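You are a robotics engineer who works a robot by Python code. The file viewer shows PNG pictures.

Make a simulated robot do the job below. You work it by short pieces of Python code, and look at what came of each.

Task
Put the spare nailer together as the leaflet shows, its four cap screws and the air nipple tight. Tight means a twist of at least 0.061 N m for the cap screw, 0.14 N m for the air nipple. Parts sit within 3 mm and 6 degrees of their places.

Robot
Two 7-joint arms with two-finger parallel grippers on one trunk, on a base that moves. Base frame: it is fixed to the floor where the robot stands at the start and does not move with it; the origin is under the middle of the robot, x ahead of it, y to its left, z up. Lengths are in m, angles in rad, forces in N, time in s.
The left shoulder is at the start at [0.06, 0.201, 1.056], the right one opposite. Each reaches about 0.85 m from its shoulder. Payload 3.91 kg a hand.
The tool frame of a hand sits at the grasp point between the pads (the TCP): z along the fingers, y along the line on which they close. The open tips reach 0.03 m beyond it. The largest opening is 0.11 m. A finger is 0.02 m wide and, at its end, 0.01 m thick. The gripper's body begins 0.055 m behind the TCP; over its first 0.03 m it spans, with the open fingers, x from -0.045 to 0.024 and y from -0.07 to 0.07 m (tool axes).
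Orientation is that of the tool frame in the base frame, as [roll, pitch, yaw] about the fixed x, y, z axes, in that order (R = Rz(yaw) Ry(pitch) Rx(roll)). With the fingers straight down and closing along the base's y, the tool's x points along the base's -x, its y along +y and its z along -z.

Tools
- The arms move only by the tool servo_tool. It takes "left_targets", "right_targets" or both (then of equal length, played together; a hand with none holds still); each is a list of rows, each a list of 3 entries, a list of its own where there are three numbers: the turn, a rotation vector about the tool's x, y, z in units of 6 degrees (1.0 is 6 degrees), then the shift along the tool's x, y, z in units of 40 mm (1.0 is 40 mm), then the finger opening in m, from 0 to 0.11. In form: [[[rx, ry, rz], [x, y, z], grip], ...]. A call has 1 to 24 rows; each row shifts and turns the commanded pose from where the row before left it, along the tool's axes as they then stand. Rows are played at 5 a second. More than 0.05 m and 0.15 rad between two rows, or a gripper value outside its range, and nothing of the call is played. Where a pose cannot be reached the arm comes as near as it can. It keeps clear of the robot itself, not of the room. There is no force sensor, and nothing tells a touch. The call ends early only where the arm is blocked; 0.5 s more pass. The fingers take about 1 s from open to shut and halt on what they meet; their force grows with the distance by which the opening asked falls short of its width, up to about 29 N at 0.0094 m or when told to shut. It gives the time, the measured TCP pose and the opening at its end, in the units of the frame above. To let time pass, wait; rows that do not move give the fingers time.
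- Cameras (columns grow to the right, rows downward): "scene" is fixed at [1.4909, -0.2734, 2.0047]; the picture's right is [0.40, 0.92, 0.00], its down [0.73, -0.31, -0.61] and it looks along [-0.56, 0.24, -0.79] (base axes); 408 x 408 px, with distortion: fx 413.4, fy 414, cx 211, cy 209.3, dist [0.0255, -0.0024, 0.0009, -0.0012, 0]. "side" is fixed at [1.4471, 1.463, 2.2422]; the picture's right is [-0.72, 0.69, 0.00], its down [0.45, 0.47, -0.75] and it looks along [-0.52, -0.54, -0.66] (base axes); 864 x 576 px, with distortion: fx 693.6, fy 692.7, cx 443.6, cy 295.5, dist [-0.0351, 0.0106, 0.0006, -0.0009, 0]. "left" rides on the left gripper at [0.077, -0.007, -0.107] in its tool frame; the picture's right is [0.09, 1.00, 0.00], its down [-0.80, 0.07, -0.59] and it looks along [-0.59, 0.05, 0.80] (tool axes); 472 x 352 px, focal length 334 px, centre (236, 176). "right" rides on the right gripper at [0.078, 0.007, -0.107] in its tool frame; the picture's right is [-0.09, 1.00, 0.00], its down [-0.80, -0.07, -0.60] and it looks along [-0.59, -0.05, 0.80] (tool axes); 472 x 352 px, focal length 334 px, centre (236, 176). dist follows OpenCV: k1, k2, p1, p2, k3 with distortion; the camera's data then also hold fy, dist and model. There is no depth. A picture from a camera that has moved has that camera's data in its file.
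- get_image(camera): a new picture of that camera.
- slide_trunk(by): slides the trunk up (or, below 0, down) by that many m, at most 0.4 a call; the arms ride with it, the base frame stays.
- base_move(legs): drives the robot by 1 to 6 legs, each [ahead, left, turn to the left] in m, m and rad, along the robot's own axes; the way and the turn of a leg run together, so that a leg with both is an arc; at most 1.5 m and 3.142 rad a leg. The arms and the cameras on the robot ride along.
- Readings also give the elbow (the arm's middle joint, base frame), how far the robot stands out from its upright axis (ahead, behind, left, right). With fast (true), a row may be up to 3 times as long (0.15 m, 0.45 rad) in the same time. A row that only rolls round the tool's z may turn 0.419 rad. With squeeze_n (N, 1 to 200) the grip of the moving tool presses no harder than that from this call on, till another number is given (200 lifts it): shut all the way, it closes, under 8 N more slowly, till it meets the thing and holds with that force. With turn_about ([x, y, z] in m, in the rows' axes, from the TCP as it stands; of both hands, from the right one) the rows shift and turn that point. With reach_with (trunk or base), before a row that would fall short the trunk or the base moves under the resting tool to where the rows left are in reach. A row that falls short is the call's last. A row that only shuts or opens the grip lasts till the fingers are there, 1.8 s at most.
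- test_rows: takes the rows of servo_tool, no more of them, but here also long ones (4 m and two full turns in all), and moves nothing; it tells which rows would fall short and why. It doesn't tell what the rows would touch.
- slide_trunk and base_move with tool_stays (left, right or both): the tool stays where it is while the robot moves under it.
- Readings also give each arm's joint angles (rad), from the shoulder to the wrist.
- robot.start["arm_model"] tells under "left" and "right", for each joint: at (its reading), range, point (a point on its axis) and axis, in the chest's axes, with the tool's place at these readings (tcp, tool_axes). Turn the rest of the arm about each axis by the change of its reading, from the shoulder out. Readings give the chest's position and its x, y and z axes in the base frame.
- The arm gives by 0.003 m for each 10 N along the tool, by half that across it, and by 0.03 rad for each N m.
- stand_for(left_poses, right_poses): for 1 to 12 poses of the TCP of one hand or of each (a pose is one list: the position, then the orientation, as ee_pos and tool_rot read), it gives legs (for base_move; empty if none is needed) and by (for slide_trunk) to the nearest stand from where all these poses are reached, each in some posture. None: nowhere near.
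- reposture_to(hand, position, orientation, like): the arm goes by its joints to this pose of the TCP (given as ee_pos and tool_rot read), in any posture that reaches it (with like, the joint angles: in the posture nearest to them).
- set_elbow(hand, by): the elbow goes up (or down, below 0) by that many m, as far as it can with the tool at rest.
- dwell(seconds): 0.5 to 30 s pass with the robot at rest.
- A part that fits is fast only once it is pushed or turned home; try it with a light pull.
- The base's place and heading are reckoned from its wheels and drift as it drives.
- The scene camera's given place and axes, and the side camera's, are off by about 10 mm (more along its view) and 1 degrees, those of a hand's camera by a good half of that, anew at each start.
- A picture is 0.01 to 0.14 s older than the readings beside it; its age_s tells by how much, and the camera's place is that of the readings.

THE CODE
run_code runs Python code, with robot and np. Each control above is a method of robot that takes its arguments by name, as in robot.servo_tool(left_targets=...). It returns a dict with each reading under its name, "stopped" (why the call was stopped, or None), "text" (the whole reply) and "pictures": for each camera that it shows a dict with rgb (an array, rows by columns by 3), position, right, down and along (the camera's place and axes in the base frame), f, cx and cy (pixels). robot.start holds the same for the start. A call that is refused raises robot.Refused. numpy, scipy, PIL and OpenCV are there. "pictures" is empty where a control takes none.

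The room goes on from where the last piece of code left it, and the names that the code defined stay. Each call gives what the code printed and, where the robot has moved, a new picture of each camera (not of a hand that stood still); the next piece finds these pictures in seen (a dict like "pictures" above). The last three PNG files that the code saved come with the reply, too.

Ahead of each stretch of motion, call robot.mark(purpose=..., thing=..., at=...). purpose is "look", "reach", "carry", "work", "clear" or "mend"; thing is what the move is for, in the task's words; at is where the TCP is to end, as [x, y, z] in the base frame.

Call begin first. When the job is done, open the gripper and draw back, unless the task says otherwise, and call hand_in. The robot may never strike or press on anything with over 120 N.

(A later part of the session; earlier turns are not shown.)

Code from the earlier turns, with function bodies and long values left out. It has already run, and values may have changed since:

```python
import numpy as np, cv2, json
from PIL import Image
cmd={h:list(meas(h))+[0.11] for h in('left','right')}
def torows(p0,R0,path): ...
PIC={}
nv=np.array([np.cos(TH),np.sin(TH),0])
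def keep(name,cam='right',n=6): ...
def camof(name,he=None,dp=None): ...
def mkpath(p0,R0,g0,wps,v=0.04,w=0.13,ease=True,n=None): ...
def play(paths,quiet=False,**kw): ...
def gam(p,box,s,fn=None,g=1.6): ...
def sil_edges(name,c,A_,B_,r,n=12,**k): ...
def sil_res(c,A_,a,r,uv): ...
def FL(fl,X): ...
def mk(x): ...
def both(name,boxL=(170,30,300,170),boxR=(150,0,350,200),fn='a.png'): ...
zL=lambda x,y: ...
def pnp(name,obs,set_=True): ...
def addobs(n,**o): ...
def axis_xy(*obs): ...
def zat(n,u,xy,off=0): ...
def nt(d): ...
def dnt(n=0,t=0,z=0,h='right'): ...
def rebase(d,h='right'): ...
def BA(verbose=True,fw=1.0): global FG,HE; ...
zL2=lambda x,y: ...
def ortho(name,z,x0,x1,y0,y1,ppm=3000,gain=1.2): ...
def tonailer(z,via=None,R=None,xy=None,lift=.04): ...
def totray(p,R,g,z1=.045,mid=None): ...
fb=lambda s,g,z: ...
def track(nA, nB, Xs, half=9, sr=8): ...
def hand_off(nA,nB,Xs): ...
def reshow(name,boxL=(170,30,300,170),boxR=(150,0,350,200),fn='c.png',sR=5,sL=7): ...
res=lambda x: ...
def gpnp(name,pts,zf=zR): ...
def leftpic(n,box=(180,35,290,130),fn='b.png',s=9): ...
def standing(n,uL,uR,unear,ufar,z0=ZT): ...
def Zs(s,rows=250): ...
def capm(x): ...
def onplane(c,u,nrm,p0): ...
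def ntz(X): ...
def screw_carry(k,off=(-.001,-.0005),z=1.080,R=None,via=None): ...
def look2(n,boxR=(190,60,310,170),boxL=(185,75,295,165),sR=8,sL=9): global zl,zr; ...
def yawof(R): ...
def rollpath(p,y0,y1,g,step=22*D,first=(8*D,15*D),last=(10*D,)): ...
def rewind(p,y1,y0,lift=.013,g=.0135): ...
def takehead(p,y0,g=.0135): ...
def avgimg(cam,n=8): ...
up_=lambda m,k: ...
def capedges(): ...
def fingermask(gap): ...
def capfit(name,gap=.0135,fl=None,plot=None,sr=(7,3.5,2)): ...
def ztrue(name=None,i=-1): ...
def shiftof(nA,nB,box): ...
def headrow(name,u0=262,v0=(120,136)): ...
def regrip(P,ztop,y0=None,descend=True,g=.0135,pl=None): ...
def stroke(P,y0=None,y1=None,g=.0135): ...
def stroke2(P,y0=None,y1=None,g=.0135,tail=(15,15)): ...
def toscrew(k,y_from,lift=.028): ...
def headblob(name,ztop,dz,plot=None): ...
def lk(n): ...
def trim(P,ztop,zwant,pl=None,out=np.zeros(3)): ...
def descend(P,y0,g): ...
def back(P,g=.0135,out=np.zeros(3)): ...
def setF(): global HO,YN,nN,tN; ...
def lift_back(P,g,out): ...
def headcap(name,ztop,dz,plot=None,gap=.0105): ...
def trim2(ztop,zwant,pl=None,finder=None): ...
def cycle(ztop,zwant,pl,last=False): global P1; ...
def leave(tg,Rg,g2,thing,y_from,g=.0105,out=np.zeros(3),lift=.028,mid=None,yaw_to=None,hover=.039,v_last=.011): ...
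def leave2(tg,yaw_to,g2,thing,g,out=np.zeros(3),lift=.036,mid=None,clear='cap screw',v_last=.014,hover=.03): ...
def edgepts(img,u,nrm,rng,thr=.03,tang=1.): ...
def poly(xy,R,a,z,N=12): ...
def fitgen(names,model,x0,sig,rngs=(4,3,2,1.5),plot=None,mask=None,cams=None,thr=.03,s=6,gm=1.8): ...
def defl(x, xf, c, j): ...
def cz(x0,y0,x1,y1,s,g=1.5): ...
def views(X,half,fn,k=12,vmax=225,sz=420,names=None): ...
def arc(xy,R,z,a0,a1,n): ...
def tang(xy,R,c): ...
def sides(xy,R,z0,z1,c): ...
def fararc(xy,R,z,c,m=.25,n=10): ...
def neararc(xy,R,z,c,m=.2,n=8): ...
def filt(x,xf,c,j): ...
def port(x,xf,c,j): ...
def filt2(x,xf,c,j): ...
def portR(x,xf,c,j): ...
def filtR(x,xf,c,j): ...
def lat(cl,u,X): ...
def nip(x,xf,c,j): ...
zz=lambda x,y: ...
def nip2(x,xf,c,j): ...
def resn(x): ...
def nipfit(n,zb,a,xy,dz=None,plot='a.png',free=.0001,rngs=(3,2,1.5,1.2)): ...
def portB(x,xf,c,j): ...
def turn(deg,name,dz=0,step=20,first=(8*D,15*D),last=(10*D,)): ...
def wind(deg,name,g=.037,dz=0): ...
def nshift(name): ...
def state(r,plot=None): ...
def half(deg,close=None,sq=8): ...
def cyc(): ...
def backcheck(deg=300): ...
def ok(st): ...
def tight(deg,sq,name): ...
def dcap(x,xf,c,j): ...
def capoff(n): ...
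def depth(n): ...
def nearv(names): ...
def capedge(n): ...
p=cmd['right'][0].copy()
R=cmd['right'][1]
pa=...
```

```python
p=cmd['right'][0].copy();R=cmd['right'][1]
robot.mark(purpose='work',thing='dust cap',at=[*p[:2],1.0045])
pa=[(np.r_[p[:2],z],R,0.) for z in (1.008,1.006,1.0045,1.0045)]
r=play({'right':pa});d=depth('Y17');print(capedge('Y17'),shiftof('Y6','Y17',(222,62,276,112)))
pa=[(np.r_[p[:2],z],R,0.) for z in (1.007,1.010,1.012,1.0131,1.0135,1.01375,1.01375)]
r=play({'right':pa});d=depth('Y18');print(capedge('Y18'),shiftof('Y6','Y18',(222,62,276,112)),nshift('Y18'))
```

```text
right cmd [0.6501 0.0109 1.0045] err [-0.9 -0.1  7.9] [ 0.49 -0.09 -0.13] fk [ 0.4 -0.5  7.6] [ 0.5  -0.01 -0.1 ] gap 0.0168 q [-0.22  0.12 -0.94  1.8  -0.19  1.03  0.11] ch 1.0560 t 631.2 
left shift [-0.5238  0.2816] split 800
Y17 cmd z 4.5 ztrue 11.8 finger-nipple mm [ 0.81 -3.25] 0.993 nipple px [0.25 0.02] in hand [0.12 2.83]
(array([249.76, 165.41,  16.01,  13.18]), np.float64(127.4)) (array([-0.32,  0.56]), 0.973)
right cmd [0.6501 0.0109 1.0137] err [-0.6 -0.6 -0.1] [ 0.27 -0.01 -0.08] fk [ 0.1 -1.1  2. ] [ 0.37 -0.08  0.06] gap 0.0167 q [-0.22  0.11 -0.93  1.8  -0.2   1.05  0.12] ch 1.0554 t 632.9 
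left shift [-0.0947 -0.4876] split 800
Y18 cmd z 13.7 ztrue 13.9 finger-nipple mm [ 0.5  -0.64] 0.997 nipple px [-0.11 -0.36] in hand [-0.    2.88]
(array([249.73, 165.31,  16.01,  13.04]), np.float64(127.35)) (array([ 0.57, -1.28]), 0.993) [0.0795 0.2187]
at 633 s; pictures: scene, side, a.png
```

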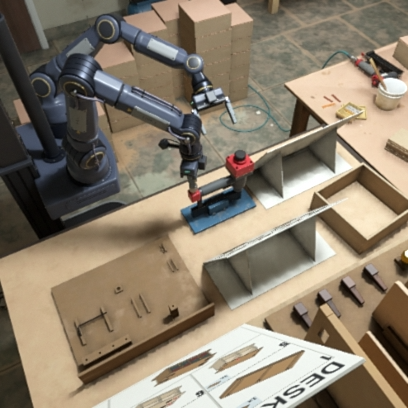

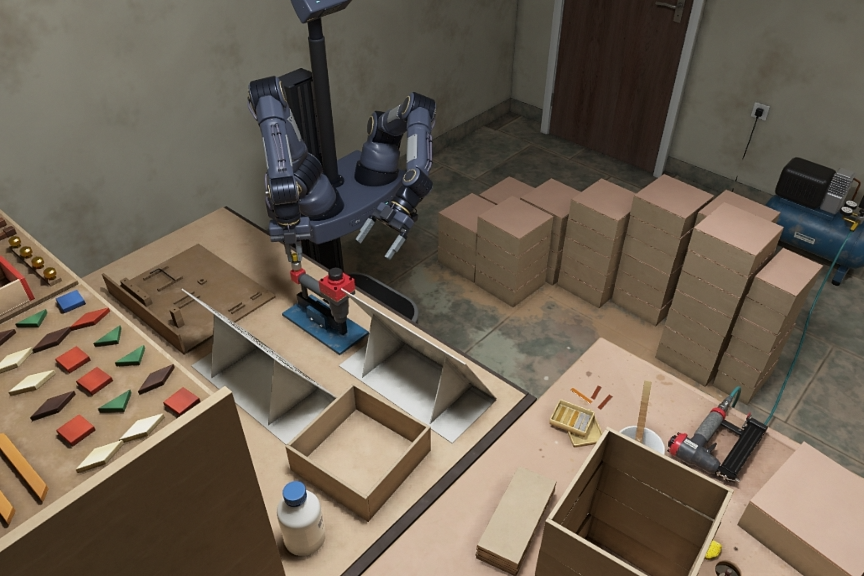

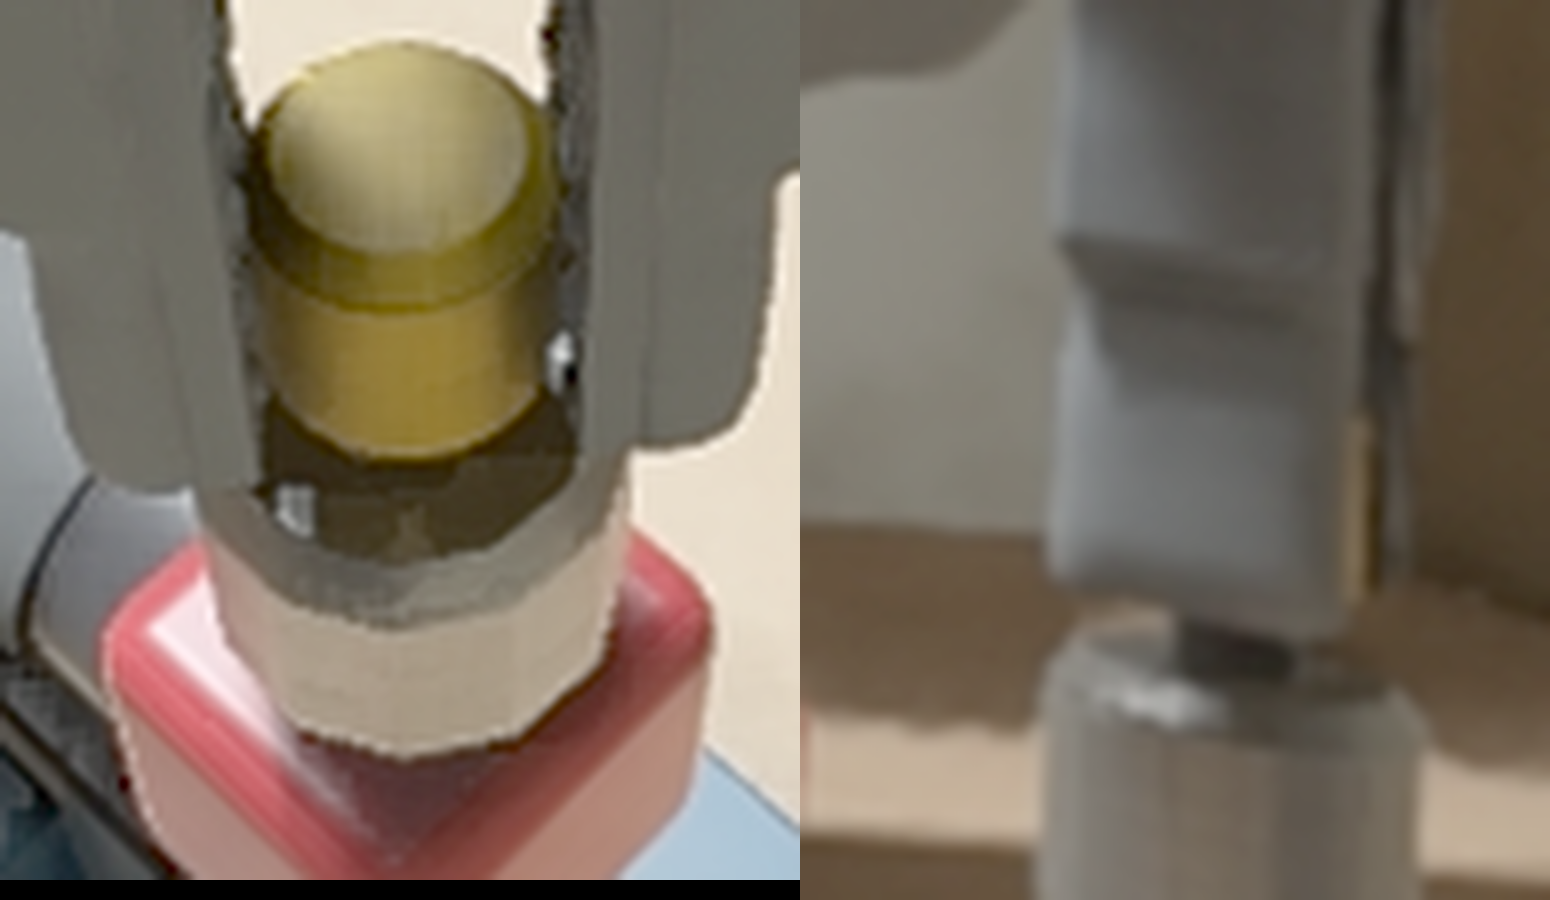

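```python
p=cmd['right'][0].copy();R=cmd['right'][1]
robot.mark(purpose='work',thing='dust cap',at=[*p[:2],1.0085])
pa=[(np.r_[p[:2],z],R,0.) for z in (1.0125,1.0108,1.0094,1.0085,1.0085,1.0098)]
r=play({'right':pa},quiet=True)
robot.mark(purpose='clear',thing='dust cap',at=[*p[:2],1.06])
p0=cmd['right'][0].copy()
pa=[(p0,R,.034)]+[(np.r_[p[:2],z],R,.04) for z in (1.014,1.024,1.038,1.052,1.06)]
r=play({'right':pa})
look2('Z1',boxR=(200,50,300,160),sR=8,boxL=(0,25,75,125),sL=9)
print(nshift('Z1'))
cl=camof('LZ1');print([np.round(lat(cl,u,np.array([.6503,.0122]))[1],4) for u in [(33,100)]])
```

```text
right cmd [0.6501 0.0109 1.06  ] err [0.2 0.7 1.1] [ 0.1   0.04 -0.19] fk [-0.4 -0.9  2. ] [ 0.23 -0.04 -0.11] gap 0.0398 q [-0.28  0.02 -0.9   1.71 -0.28  1.22  0.2 ] ch 1.0553 t 636.3 
left shift [-0.278   0.1048] split 800
[0.0028 0.0763]
[np.float64(1.001)]
at 636 s; pictures: scene, right, side, a.png
```

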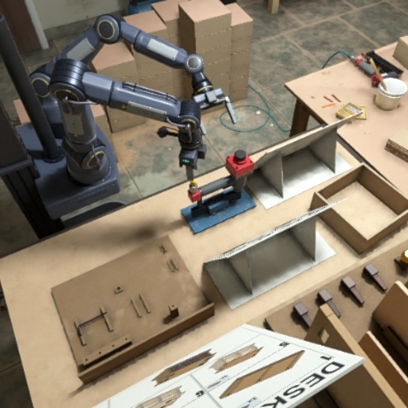

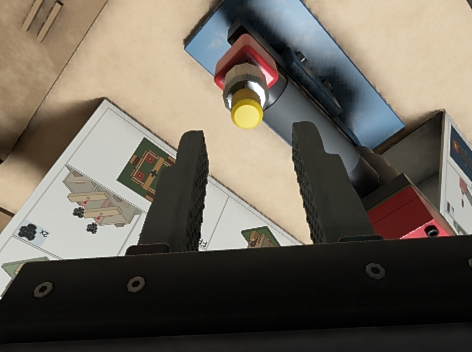

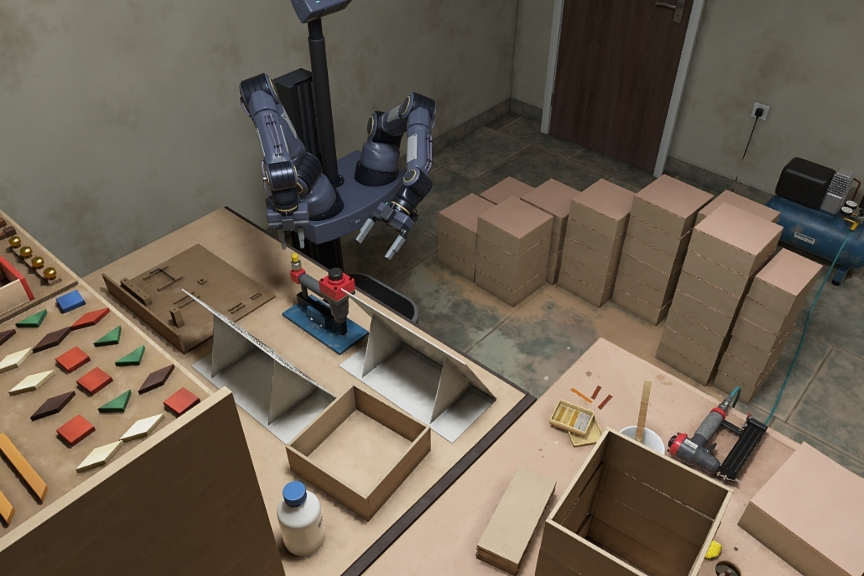

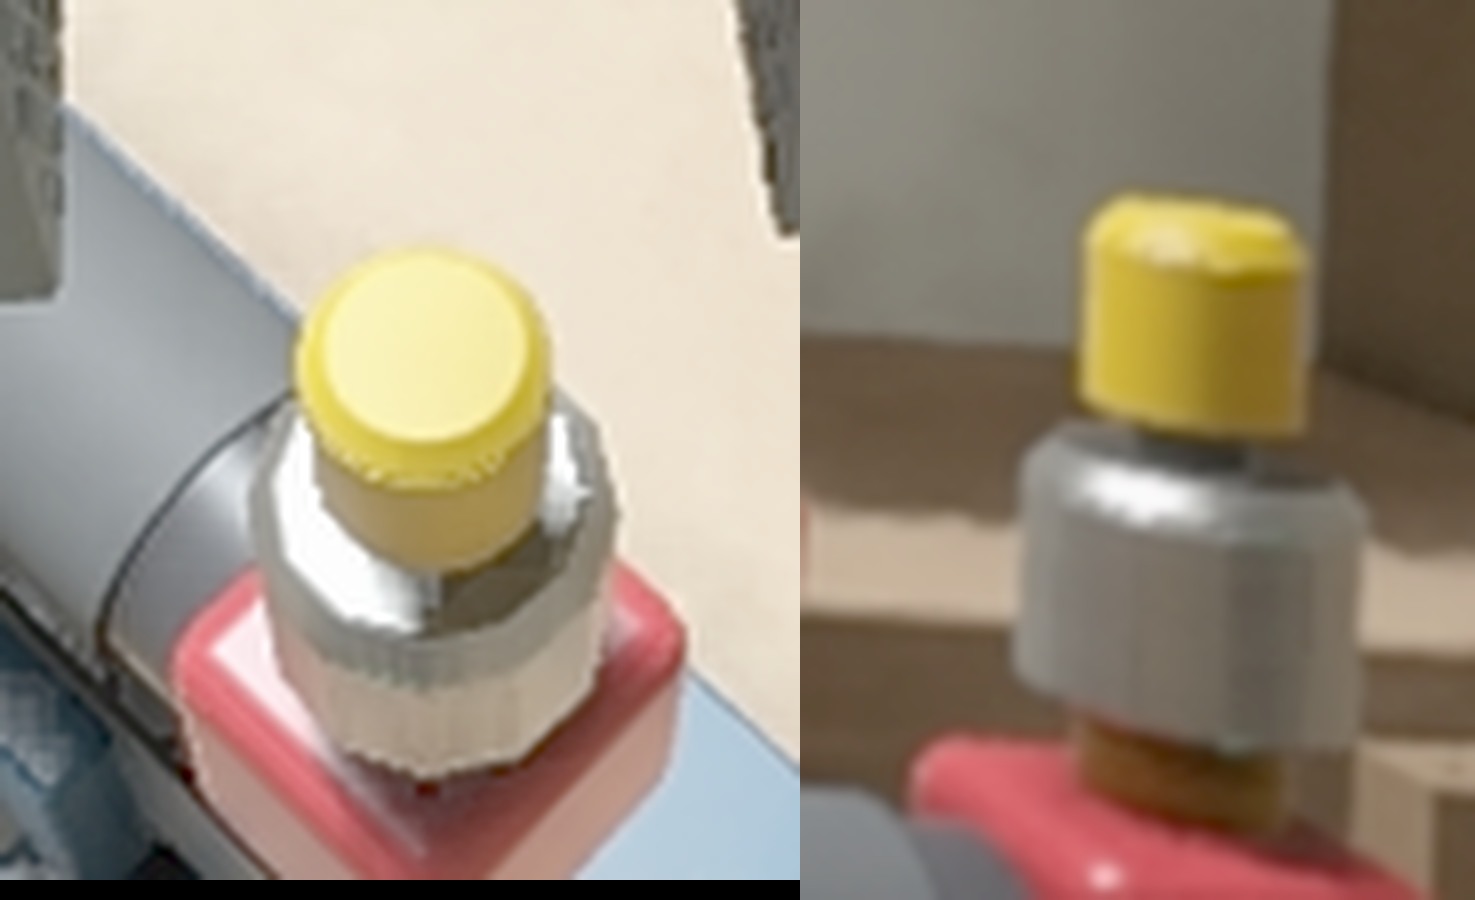

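```python
tr=np.array([0.56,-0.045,1.13]);tl=cmd['left'][0]-.07*nv+[0,0,.01]
pr=mkpath(*cmd['right'],[(tr,None,.08)],.025,.13,True,8);pl=mkpath(*cmd['left'],[(tl,None)],.025,.13,True,8)
print(len(pr),len(pl))
t=robot.test_rows(right_targets=torows(cmd['right'][0],cmd['right'][1],pr),left_targets=torows(cmd['left'][0],cmd['left'][1],pl));print(t['text'][:300])
if 'every row is in reach' in t['text']:
    robot.mark(purpose='clear',thing='spare nailer',at=list(tr))
    r=play({'right':pr,'left':pl})
    a=keep('Z2',n=6);b=keep('LZ2','left',8)
    Image.fromarray(gam(b,(30,20,330,215),5,g=1.5)).save('a.png')
    s=keep('Zs','side',6)['rgb'];Image.fromarray(cv2.resize(s[200:400,90:400],None,fx=5,fy=5,interpolation=cv2.INTER_LANCZOS4)).save('b.png')
    s2=keep('Zc','scene',6)['rgb']
    ims=[PIC['sd2']['rgb'],s];Image.fromarray(np.hstack(ims)).save('c.png')
```

```text
8 8
every row is in reach
right cmd [ 0.56  -0.045  1.13 ] err [-0.9 -0.6  0.5] [ 0.01  0.11 -0.19] fk [-0.6 -2.1  1.4] [ 0.13 -0.01 -0.16] gap 0.0798 q [-0.39 -0.32 -0.48  1.86 -0.5   1.54  0.68] ch 1.0553 t 638.5 
left cmd [0.4001 0.167  1.0578] err [-1.3  1.2  1.7] [0.31 0.14 0.25] fk [-0.9  0.4  2.7] [0.46 0.04 0.22] gap 0.1097 q [-0.45  0.98  0.25  1.18  0.49  0.74 -1.37] ch 1.0553 t 638.5
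at 639 s; pictures: scene, right, left, side, a.png, b.png, c.png
```

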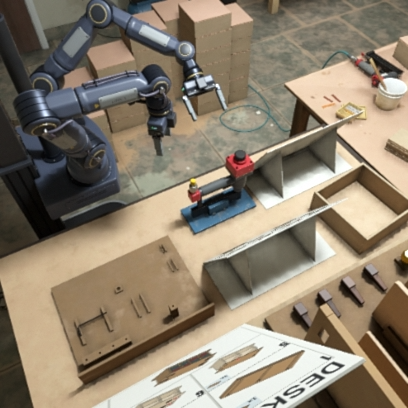

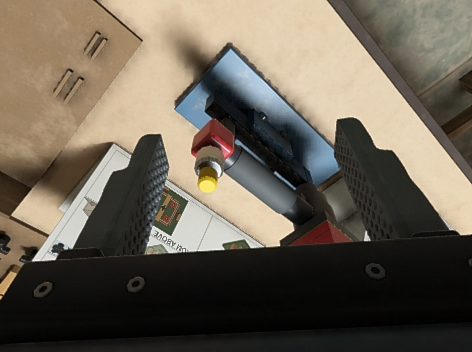

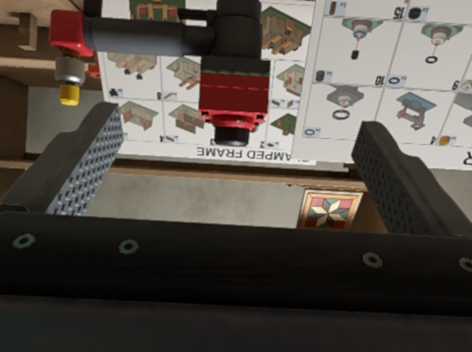

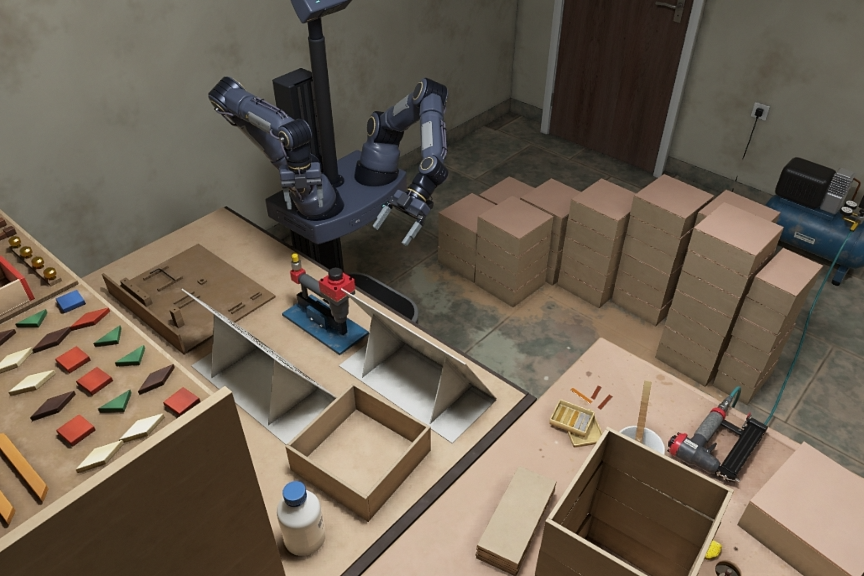

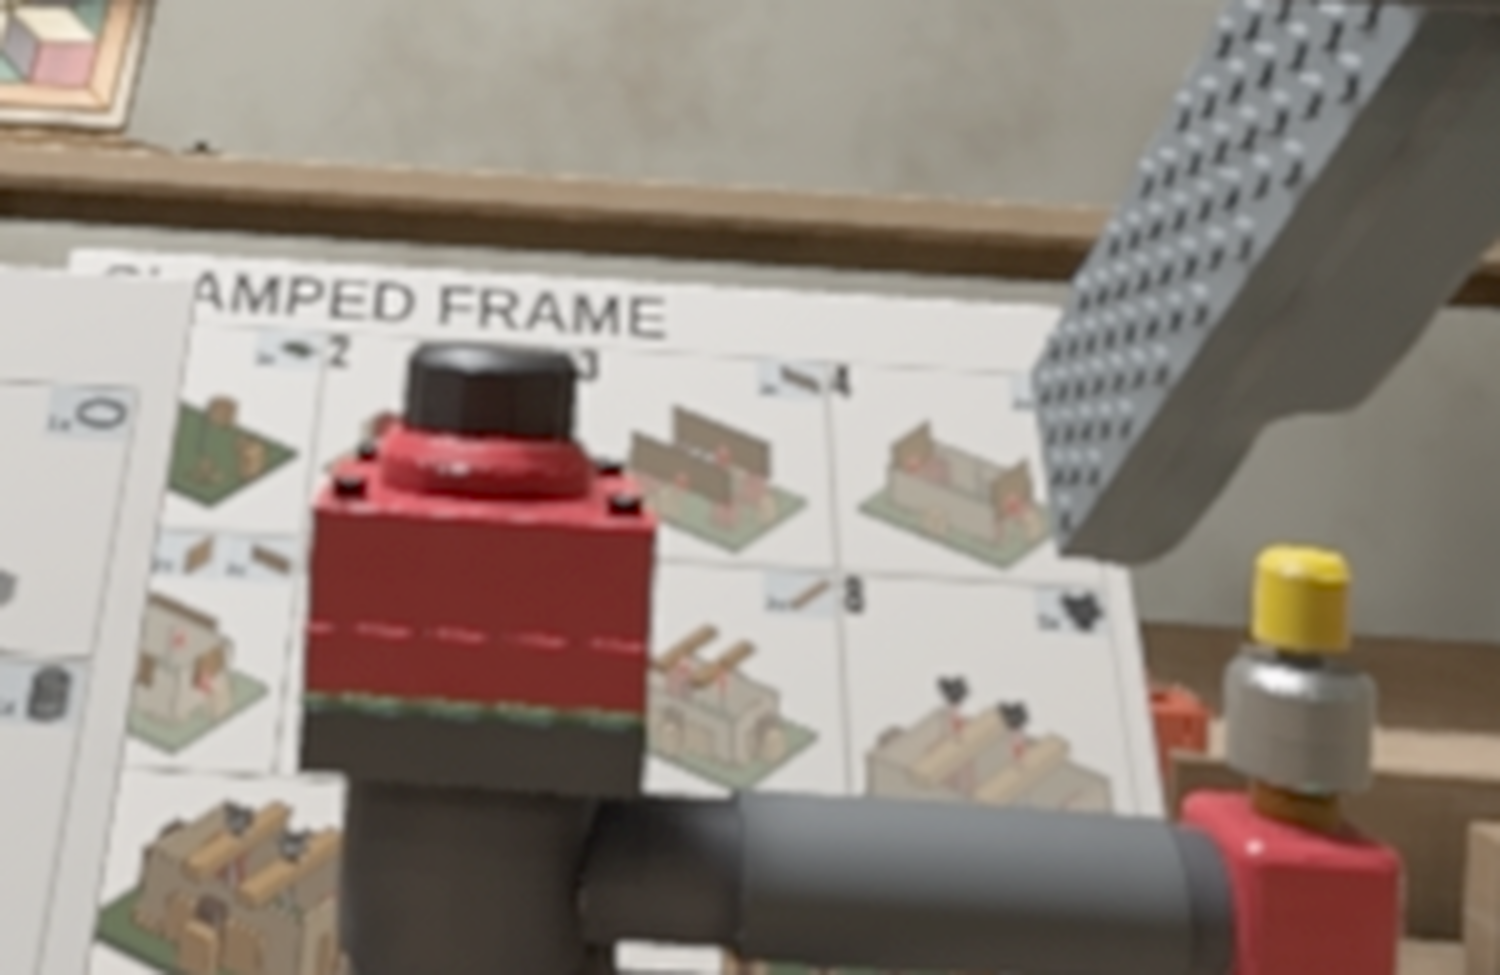

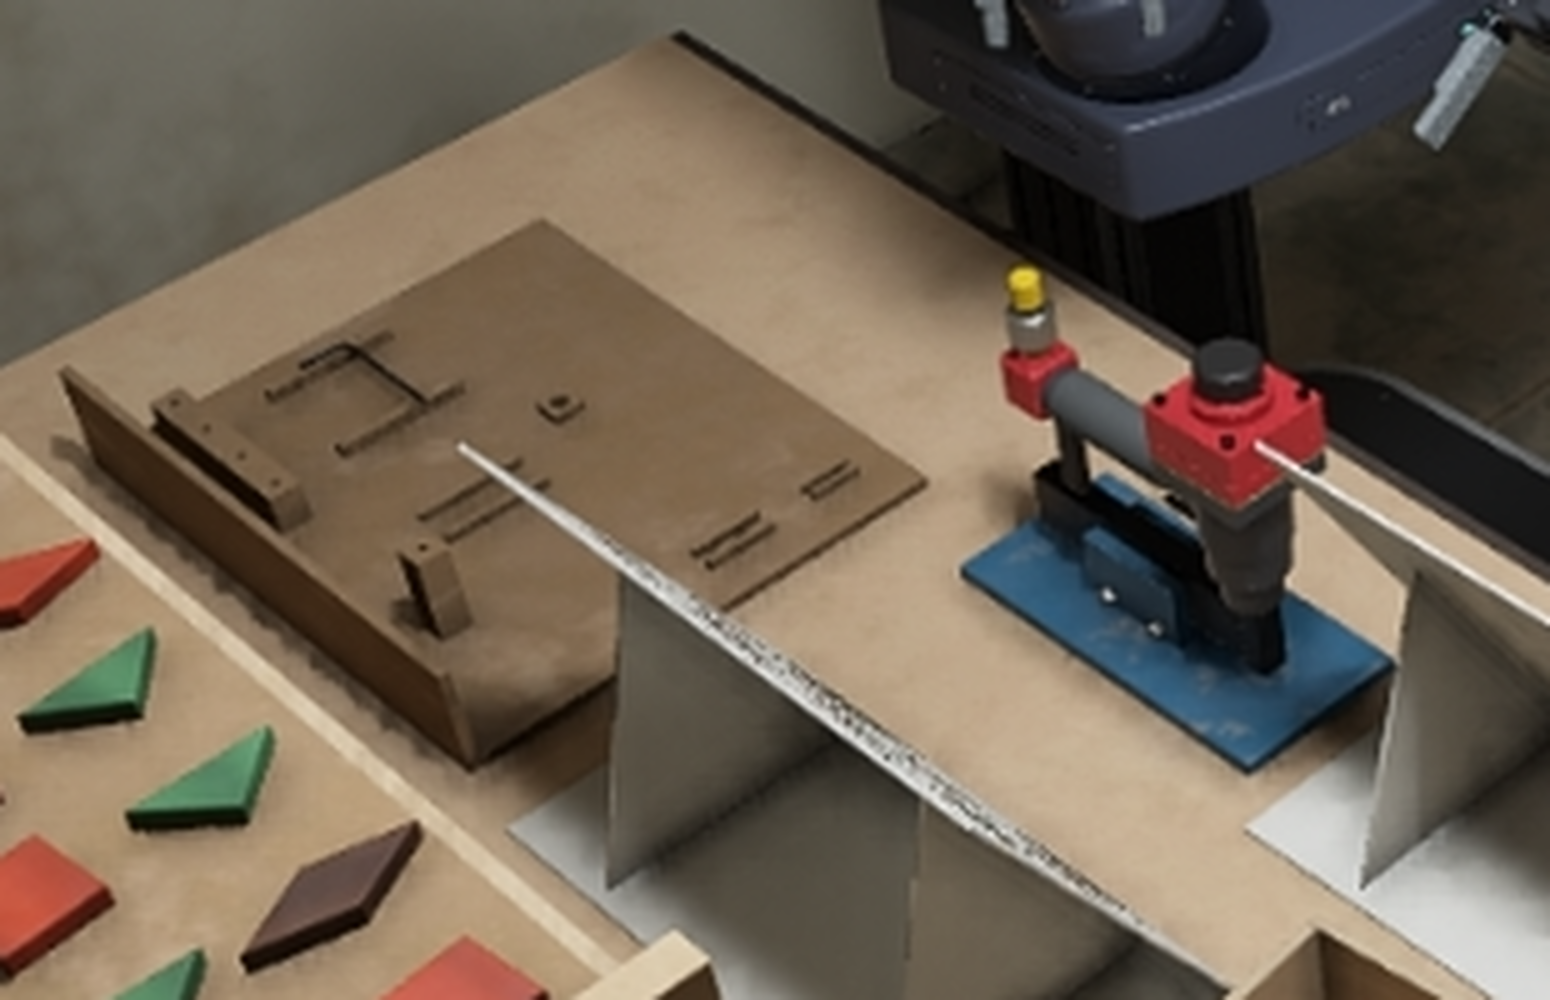

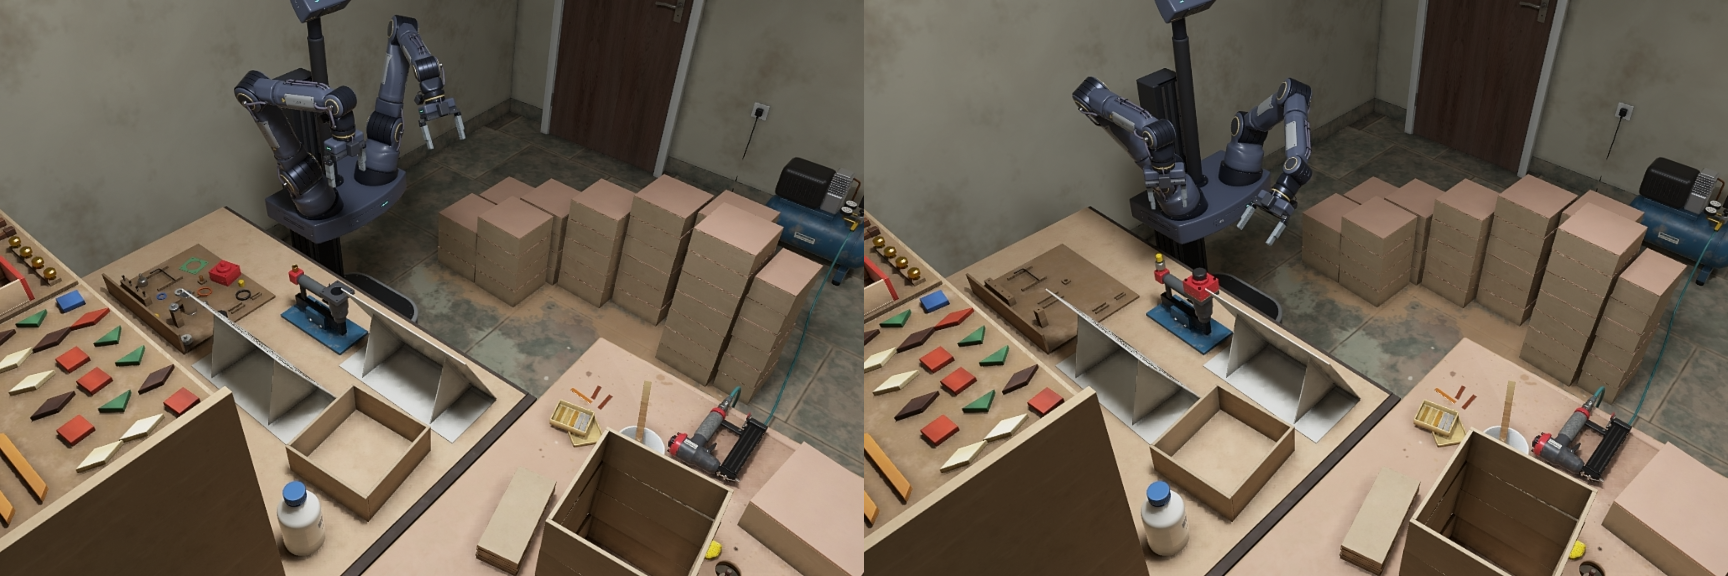

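Request:
hand_in()

```text
Handed in.
```

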